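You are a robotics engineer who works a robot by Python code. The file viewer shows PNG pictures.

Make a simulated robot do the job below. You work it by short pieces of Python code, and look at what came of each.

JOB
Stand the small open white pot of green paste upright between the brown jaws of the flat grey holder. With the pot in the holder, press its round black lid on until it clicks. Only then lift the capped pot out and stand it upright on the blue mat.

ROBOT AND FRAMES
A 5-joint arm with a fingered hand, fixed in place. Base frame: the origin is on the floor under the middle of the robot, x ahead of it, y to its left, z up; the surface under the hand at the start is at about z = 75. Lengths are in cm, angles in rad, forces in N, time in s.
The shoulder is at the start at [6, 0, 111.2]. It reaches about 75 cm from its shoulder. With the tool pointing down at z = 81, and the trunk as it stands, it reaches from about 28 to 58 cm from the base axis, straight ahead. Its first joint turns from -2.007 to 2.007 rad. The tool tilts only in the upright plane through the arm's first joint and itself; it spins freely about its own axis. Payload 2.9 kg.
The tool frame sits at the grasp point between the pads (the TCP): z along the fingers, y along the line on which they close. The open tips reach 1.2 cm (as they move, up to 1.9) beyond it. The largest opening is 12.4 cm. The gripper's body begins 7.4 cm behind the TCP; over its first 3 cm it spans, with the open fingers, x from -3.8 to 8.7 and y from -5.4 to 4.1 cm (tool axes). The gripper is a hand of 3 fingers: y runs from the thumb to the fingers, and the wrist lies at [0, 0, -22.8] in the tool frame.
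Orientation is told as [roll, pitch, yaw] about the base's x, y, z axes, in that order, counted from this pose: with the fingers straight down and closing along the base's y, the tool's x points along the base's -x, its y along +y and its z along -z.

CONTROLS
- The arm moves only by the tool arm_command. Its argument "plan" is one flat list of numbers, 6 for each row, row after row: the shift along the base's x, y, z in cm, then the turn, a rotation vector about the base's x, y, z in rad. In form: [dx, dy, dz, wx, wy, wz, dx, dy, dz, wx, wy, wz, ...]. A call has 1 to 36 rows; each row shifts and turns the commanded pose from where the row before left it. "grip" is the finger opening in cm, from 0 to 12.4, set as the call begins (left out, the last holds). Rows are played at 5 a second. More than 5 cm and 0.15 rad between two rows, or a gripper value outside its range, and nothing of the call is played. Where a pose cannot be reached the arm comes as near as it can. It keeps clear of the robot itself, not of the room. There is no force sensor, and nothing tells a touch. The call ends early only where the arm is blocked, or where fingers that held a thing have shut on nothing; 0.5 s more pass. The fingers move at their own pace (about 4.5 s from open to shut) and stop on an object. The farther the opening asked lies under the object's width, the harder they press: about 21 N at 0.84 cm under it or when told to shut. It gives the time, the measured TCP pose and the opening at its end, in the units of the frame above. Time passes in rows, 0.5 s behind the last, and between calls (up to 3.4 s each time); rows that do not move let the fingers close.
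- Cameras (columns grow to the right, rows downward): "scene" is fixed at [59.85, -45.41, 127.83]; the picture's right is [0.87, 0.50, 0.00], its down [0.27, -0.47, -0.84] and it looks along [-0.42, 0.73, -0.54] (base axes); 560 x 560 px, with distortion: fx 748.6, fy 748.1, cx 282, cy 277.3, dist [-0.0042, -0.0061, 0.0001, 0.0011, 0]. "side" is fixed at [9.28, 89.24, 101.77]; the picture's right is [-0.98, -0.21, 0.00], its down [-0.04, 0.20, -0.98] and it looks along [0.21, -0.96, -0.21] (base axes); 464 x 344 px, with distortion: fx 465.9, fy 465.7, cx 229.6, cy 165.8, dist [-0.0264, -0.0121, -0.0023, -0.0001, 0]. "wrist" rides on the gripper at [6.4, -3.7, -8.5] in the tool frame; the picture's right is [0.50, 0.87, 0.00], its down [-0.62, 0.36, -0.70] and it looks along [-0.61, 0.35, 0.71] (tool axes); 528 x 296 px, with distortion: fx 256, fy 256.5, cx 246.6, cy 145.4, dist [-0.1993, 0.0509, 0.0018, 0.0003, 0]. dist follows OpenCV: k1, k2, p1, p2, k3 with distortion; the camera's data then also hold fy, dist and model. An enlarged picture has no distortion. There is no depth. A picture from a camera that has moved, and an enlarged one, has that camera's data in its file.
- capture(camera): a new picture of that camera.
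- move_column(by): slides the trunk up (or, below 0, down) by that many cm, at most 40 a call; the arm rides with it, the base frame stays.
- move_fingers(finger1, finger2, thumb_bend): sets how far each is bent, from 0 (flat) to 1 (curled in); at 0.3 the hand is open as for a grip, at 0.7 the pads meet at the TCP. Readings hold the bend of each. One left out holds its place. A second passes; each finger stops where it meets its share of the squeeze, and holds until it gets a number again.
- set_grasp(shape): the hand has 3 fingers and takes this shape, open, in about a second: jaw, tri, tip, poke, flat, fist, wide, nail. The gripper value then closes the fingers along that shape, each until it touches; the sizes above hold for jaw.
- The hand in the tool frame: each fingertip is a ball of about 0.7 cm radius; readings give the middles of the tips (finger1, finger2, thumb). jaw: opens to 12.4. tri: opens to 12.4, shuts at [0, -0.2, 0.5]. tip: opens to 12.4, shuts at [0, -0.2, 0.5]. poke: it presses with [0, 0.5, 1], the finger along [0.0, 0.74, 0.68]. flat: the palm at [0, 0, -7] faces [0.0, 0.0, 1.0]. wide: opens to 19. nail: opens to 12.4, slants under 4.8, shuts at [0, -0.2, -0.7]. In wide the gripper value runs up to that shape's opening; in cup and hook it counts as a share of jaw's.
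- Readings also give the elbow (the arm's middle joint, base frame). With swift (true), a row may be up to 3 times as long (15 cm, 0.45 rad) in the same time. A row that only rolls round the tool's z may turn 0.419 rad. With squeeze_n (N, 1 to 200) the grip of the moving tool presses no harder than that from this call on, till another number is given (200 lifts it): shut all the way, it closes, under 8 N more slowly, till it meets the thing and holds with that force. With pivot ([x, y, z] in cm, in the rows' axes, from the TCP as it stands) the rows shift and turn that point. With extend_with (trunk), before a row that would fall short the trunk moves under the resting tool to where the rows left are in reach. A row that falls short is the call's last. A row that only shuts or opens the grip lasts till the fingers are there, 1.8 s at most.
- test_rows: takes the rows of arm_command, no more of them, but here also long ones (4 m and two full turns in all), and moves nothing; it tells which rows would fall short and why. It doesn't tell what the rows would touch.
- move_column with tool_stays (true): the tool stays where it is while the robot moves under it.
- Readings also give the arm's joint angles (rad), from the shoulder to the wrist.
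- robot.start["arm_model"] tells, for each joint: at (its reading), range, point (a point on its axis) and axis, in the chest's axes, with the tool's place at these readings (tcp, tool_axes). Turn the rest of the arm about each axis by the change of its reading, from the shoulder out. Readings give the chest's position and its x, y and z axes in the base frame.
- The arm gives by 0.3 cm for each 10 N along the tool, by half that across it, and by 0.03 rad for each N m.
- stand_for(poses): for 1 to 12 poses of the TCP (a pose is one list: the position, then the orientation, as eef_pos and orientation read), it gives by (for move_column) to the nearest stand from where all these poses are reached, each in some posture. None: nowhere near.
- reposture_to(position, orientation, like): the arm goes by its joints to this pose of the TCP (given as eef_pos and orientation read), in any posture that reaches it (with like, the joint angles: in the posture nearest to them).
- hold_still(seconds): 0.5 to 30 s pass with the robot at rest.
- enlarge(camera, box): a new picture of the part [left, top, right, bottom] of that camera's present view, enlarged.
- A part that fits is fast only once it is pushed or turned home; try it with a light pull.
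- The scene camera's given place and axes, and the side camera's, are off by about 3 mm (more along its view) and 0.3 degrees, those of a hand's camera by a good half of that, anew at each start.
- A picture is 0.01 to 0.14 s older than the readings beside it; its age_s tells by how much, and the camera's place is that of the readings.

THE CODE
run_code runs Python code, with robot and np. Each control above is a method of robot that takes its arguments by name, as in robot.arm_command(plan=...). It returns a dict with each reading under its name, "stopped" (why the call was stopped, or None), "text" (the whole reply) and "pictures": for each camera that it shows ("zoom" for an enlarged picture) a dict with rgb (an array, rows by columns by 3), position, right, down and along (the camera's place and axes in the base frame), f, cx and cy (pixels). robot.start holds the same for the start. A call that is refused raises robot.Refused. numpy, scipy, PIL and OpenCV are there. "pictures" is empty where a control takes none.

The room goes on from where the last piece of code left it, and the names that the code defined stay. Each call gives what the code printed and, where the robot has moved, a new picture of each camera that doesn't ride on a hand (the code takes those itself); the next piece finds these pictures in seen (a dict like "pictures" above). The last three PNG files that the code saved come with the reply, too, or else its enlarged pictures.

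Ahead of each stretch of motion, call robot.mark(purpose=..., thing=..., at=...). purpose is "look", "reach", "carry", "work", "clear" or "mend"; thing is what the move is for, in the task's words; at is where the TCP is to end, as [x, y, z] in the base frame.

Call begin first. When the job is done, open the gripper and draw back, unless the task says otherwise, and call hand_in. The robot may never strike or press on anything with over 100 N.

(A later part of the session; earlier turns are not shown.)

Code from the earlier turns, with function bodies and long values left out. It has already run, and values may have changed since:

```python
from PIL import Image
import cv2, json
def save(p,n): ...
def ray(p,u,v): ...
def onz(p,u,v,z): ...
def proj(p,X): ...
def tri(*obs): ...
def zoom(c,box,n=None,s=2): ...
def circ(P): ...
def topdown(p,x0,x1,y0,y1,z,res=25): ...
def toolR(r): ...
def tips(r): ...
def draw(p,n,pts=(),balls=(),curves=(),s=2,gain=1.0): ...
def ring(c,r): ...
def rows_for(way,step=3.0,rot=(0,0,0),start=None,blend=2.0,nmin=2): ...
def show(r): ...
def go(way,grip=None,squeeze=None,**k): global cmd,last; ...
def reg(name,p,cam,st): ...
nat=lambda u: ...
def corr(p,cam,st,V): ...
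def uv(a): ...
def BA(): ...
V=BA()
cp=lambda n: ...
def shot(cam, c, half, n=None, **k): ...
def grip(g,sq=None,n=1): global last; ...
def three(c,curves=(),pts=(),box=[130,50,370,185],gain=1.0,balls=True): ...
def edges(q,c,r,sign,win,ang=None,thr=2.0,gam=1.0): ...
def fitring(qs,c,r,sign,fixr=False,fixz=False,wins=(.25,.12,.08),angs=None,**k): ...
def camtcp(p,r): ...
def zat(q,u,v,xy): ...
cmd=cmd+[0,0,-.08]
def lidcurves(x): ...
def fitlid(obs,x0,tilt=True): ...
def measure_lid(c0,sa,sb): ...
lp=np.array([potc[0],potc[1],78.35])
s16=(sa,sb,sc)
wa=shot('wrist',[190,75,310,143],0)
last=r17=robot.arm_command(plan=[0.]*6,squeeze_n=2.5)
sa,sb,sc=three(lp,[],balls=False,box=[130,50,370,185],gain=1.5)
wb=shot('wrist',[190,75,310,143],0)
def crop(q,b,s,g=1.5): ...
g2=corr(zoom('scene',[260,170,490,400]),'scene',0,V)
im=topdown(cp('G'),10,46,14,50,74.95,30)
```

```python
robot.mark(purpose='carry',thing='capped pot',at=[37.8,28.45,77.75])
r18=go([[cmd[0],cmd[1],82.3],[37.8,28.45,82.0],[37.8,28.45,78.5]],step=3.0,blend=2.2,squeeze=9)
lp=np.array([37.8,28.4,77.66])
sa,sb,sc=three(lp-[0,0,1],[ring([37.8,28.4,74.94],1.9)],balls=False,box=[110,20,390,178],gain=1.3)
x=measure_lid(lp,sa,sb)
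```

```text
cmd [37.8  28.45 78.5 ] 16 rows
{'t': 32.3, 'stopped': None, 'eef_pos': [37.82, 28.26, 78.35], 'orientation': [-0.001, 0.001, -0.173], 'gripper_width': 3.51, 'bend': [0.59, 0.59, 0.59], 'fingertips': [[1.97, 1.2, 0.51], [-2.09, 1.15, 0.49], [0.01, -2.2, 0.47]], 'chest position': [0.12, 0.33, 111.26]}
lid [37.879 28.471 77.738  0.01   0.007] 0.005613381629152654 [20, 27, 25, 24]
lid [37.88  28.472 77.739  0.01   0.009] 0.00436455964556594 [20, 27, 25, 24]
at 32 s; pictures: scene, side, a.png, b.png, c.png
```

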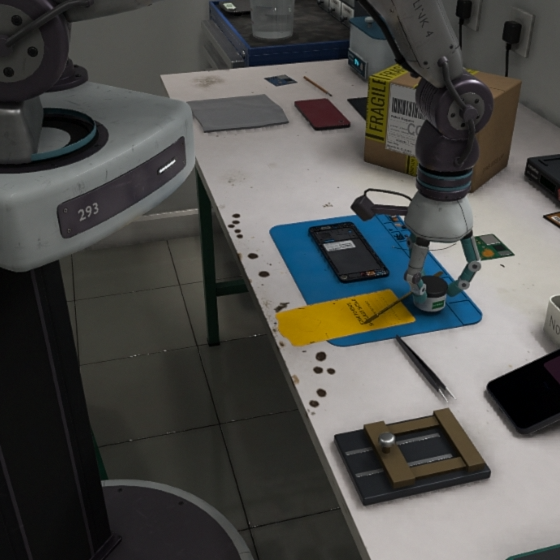

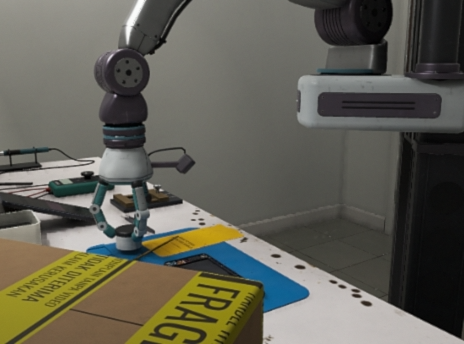

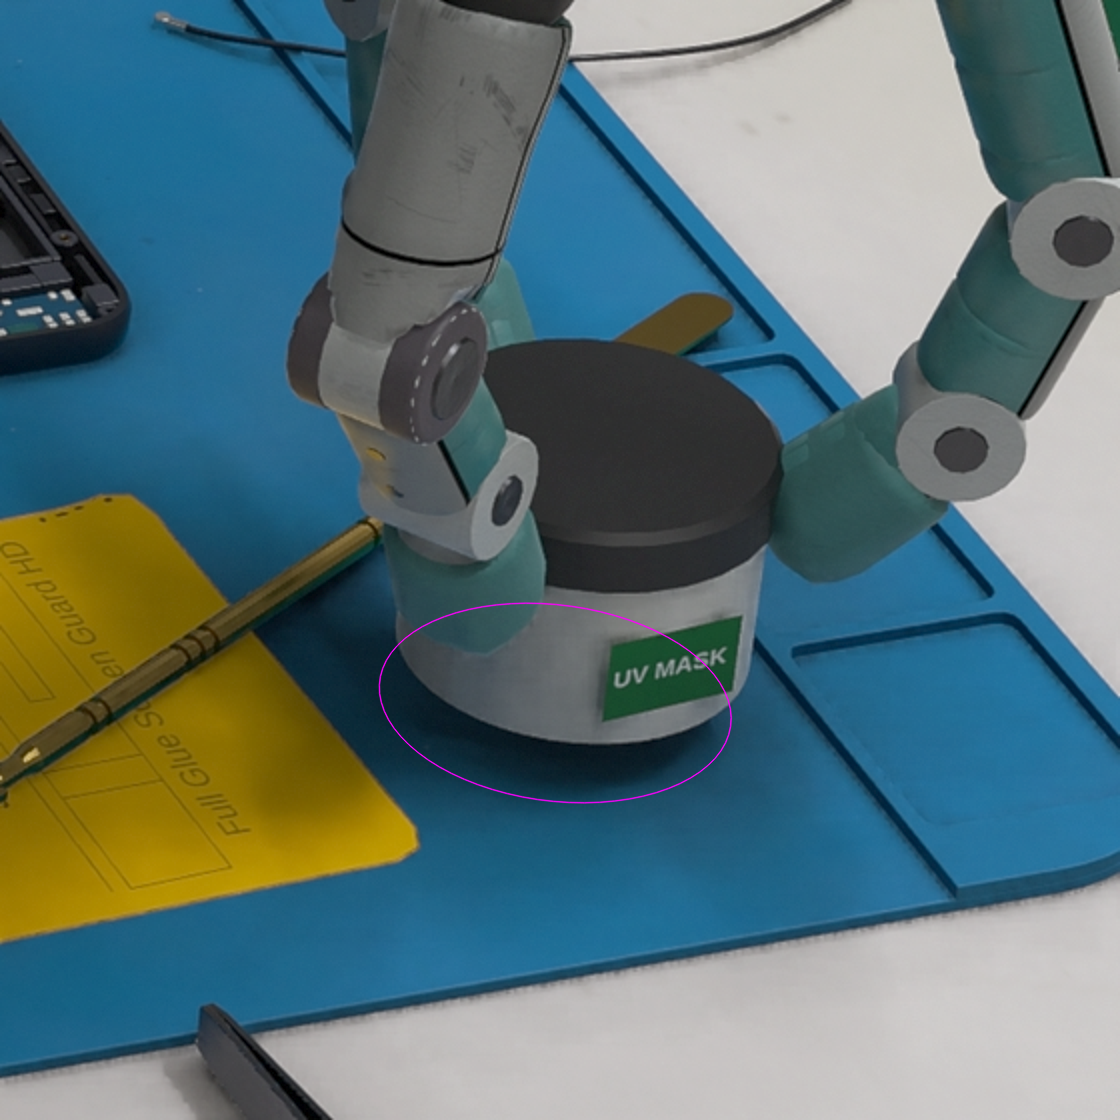

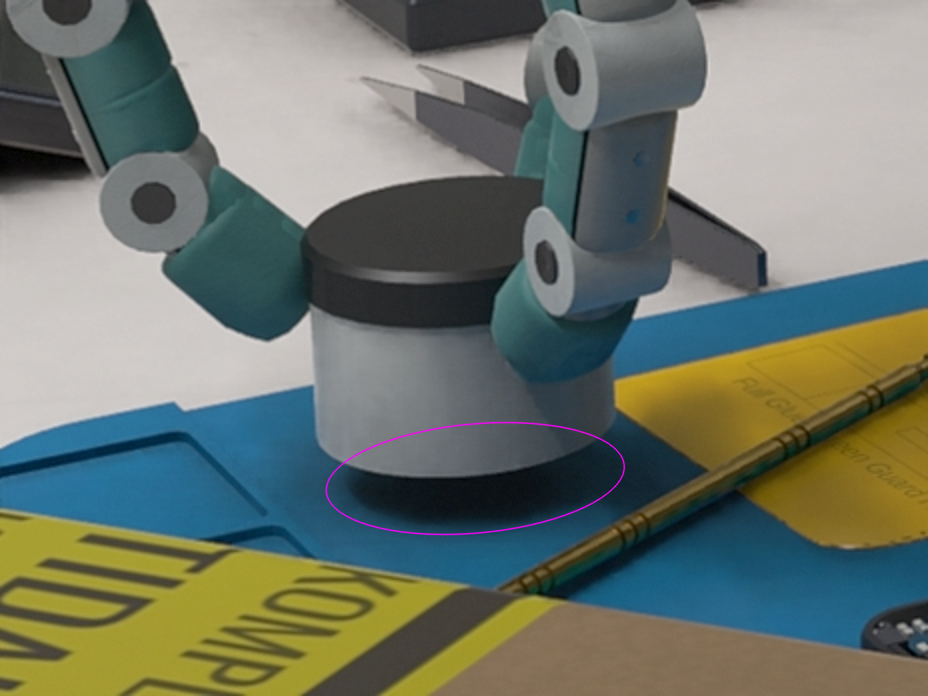

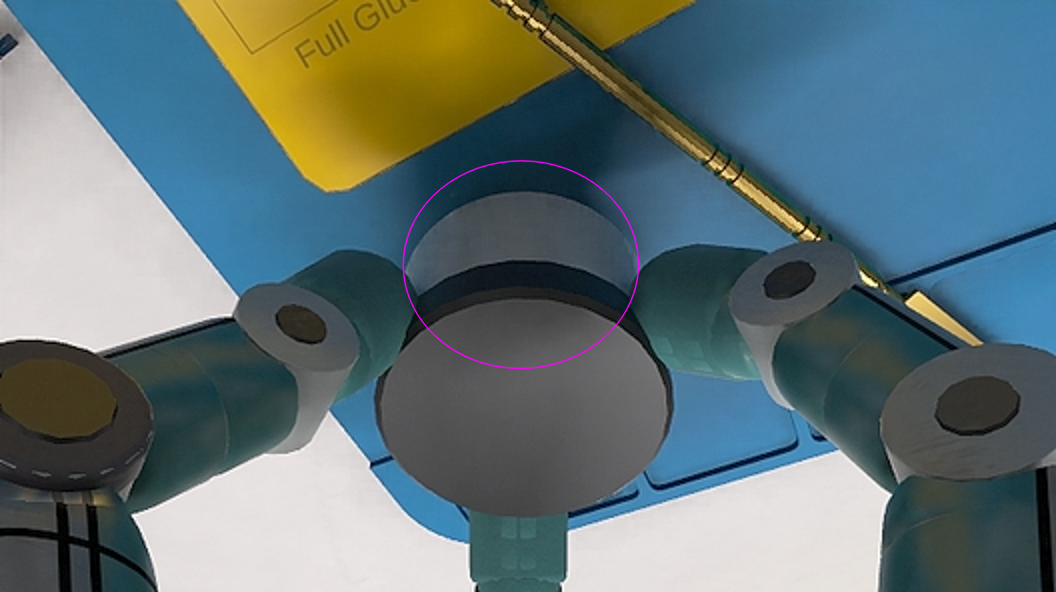

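```python
r19=go([cmd+[-.05,-.05,-.88]],step=0.5)
lp=np.array([37.83,28.42,76.93])
sa,sb,sc=three(lp-[0,0,.5],[ring([37.83,28.42,74.94],1.9)],balls=False,box=[110,20,390,178],gain=1.3)
x=measure_lid(lp,sa,sb)
```

```text
cmd [37.75 28.4  77.62] 3 rows
{'t': 33.1, 'stopped': None, 'eef_pos': [37.72, 28.44, 77.67], 'orientation': [-0.001, -0.001, -0.173], 'gripper_width': 3.52, 'bend': [0.59, 0.59, 0.59], 'fingertips': [[2.0, 1.19, 0.41], [-2.09, 1.15, 0.49], [0.05, -2.18, 0.36]], 'chest position': [0.11, 0.32, 111.26]}
lid [37.874 28.417 76.925  0.006  0.006] 0.004908675572693758 [22, 27, 25, 24]
lid [37.873 28.414 76.923  0.006  0.004] 0.0038725267389170858 [18, 27, 25, 24]
at 33 s; pictures: scene, side, a.png, b.png, c.png
```

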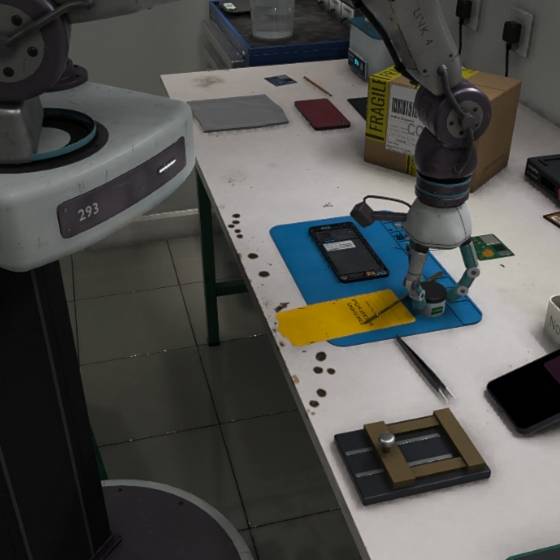

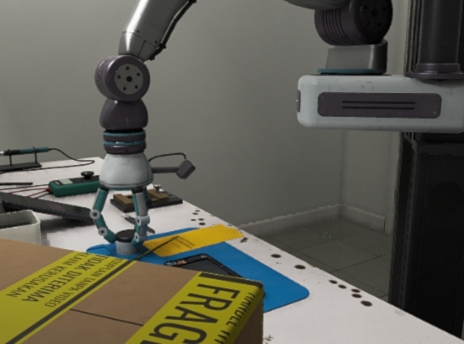

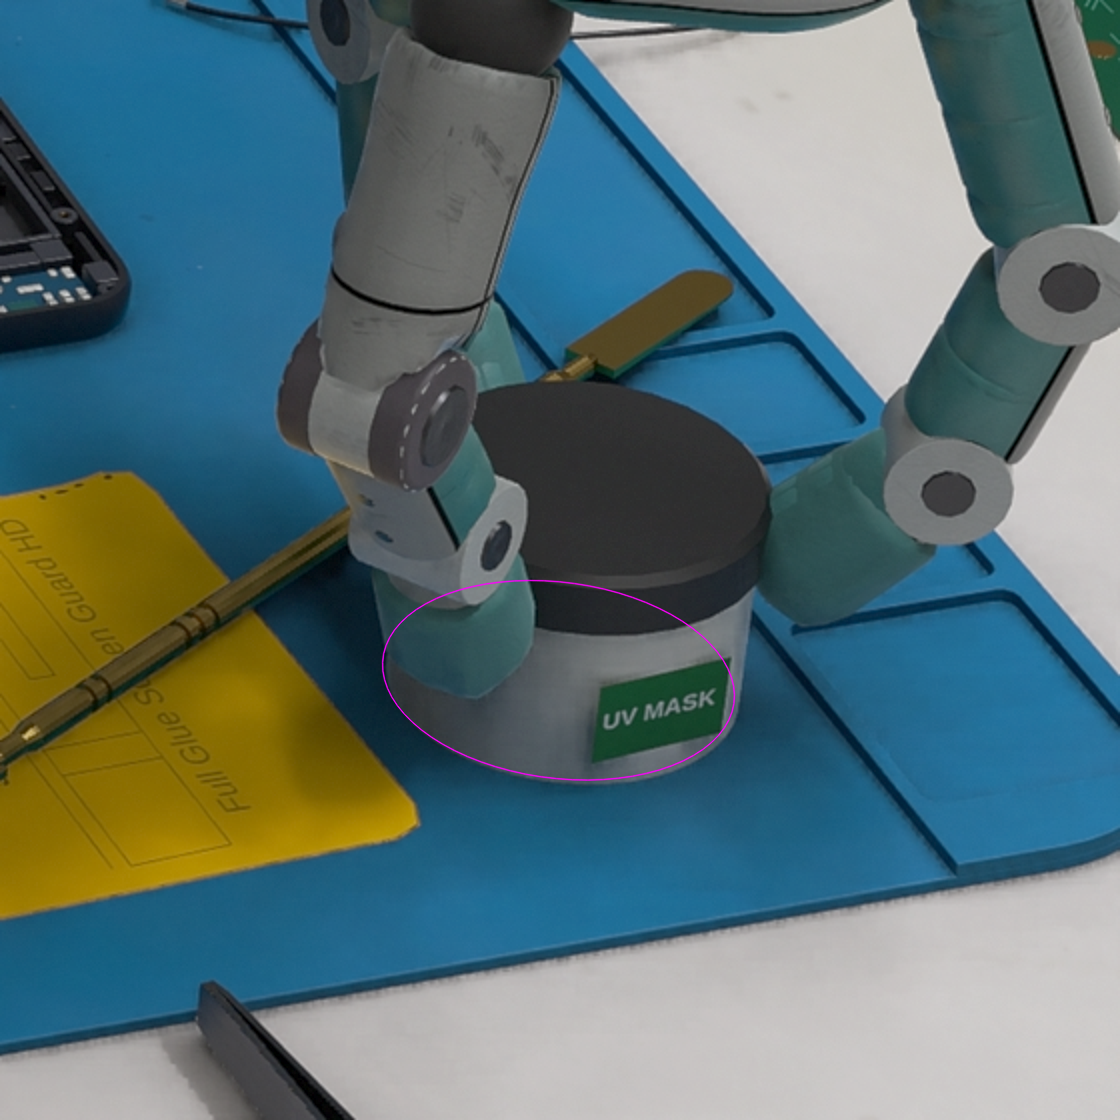

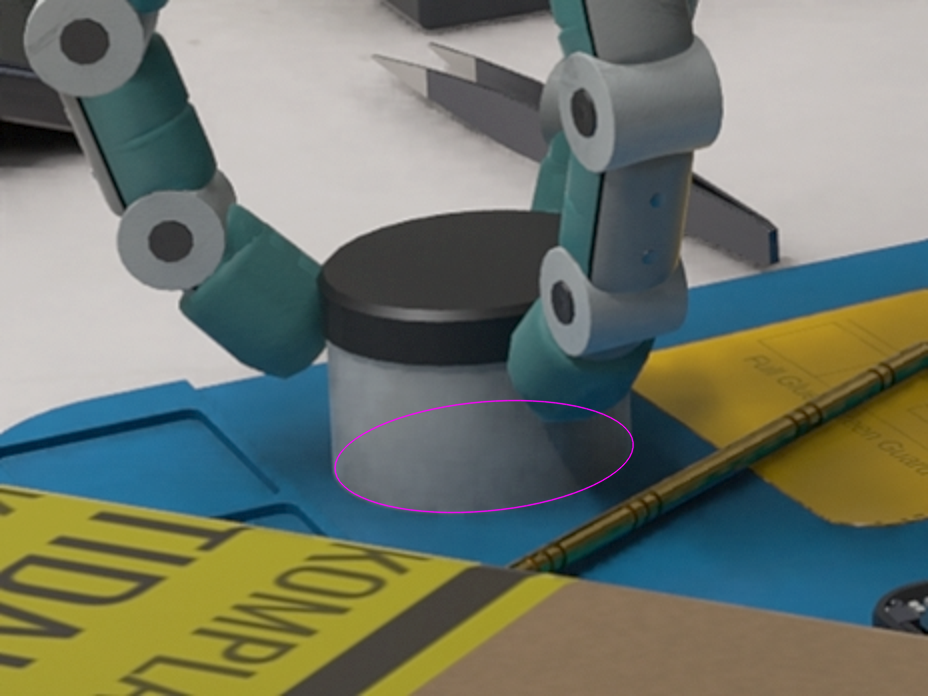

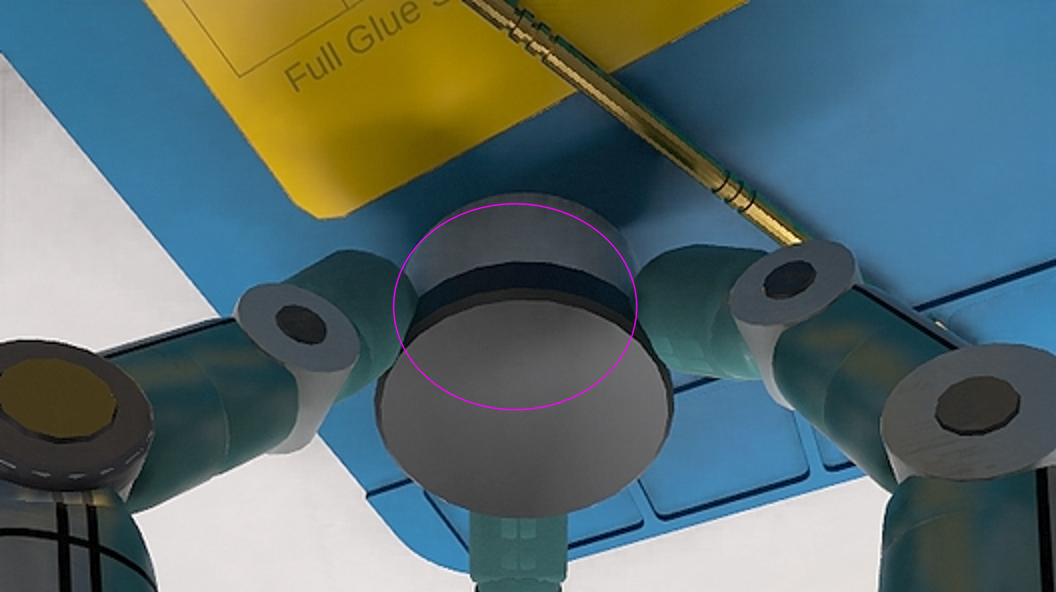

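```python
robot.mark(purpose='clear',thing='capped pot',at=[37.75,28.4,90])
grip(5.2)
r20=go([[37.75,28.4,90]],grip=9.0,step=3.0)
sa,sb,sc=three(lp-[0,0,.5],[],balls=False,box=[0,0,528,296],gain=1.2)
x=measure_lid(lp,sa,sb)
```

```text
{'t': 34.1, 'stopped': None, 'eef_pos': [37.72, 28.28, 77.68], 'orientation': [-0.001, 0.001, -0.173], 'gripper_width': 5.32, 'bend': [0.53, 0.53, 0.53], 'fingertips': [[2.85, 1.56, 0.52], [-2.87, 1.77, 0.49], [0.02, -3.27, 0.48]], 'chest position': [0.11, 0.32, 111.26]}
cmd [37.75 28.4  90.  ] 7 rows
{'t': 35.9, 'stopped': None, 'eef_pos': [37.65, 28.18, 89.85], 'orientation': [-0.001, -0.001, -0.173], 'gripper_width': 8.67, 'bend': [0.41, 0.41, 0.43], 'fingertips': [[4.42, 2.56, 0.44], [-4.41, 2.55, 0.5], [0.04, -5.23, 0.55]], 'chest position': [0.1, 0.31, 111.26]}
lid [37.872 28.408 76.926  0.004  0.007] 0.0046664521688253606 [22, 27, 25, 24]
lid [37.872 28.407 76.925  0.004  0.006] 0.0029443643044764376 [18, 27, 25, 24]
at 36 s; pictures: scene, side, a.png, b.png, c.png
```

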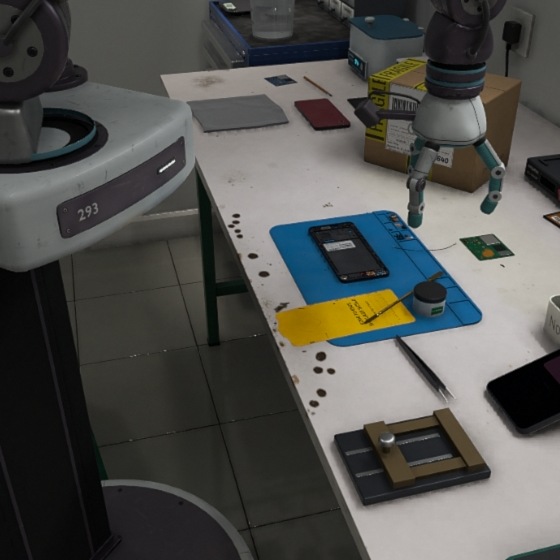

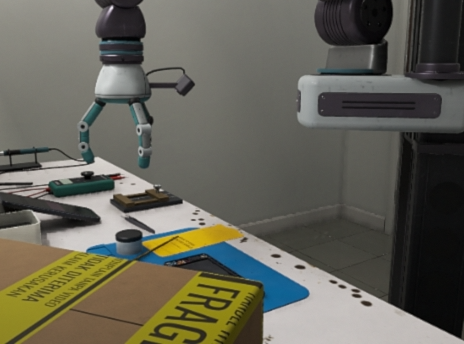

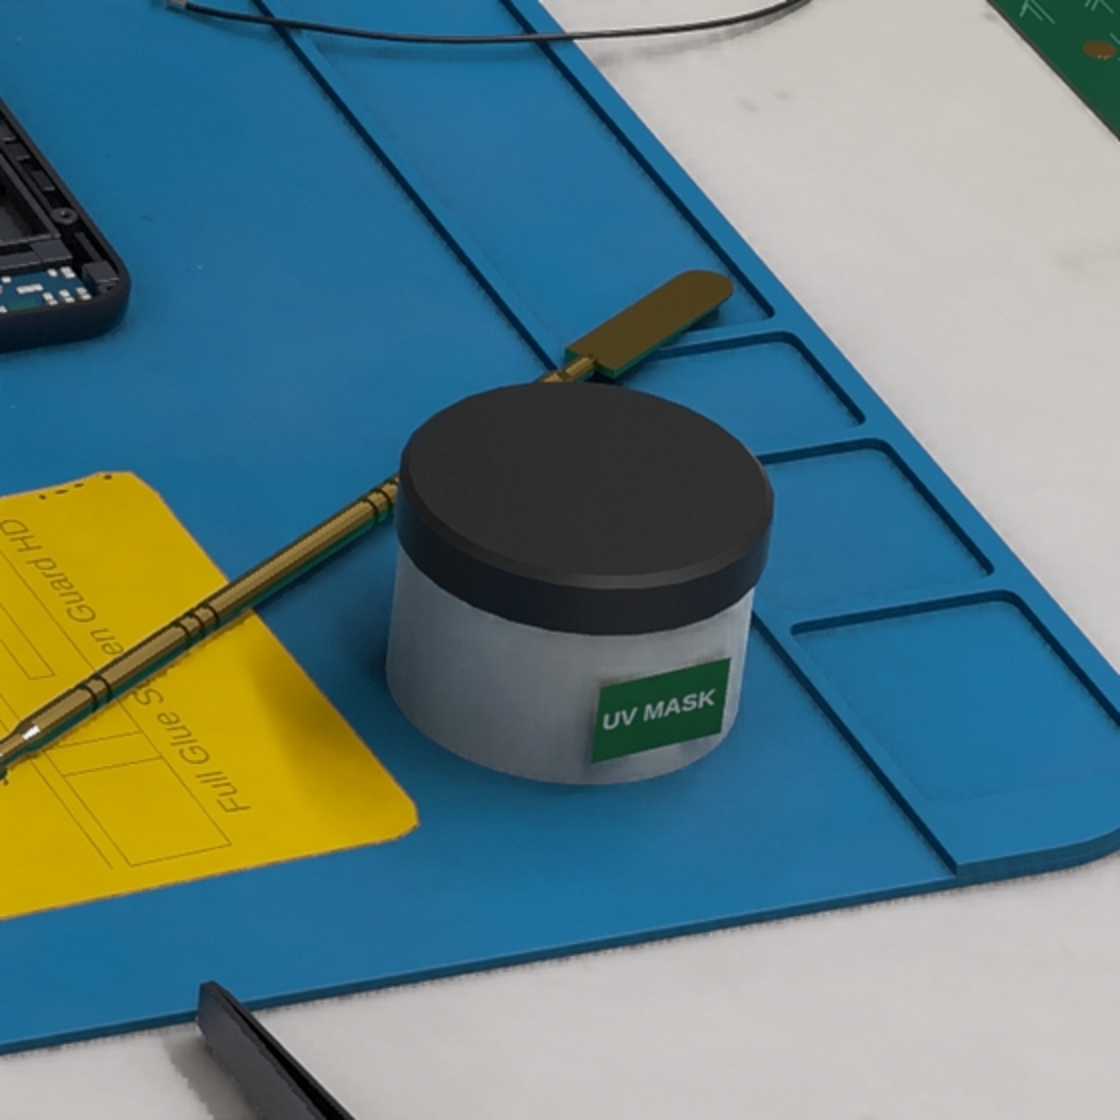

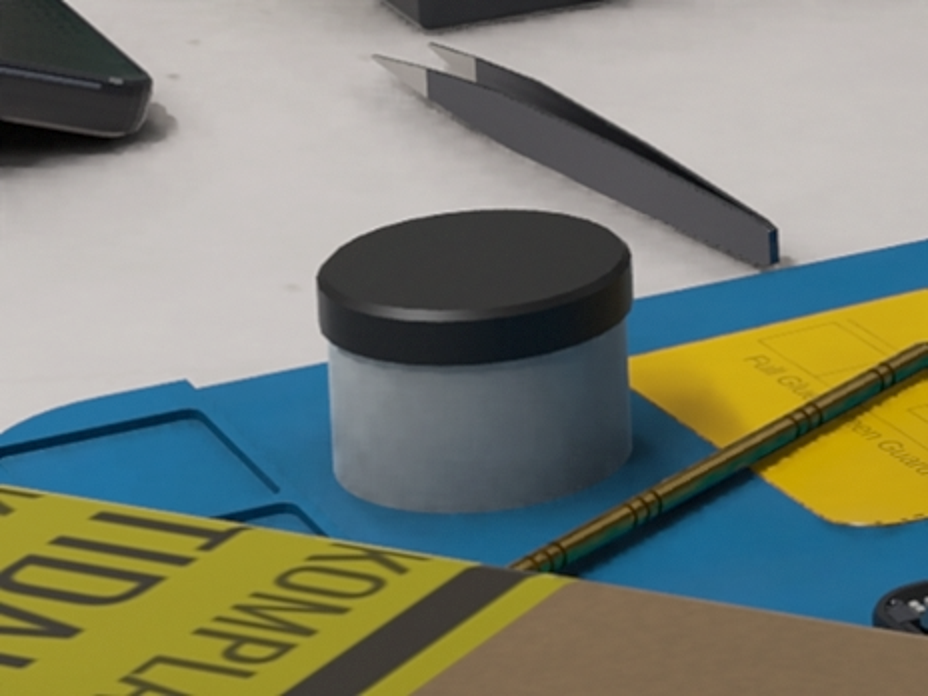

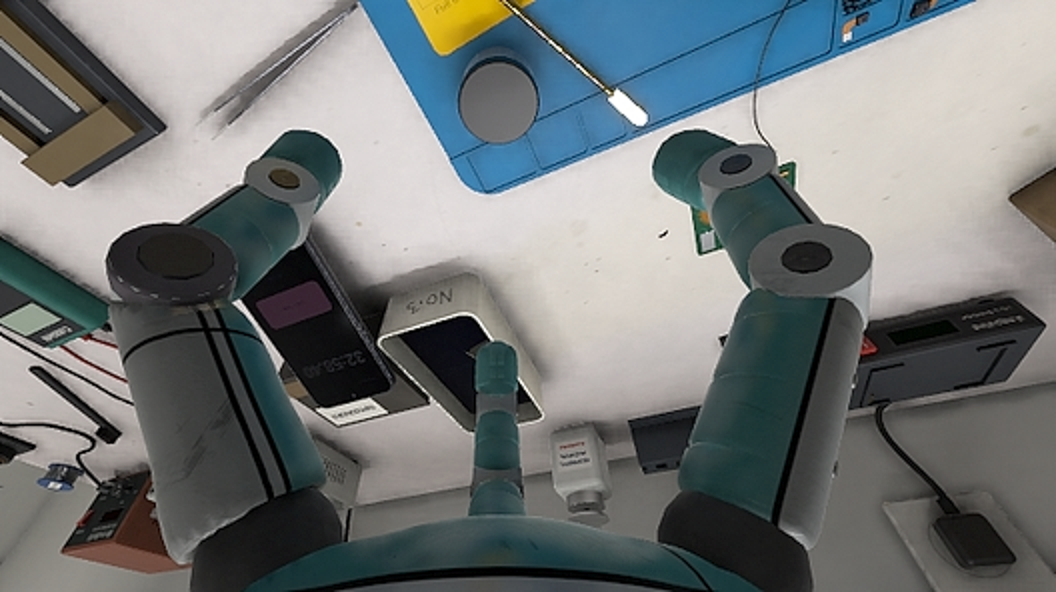

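Request:
hand_in()

```text
Handed in.
```

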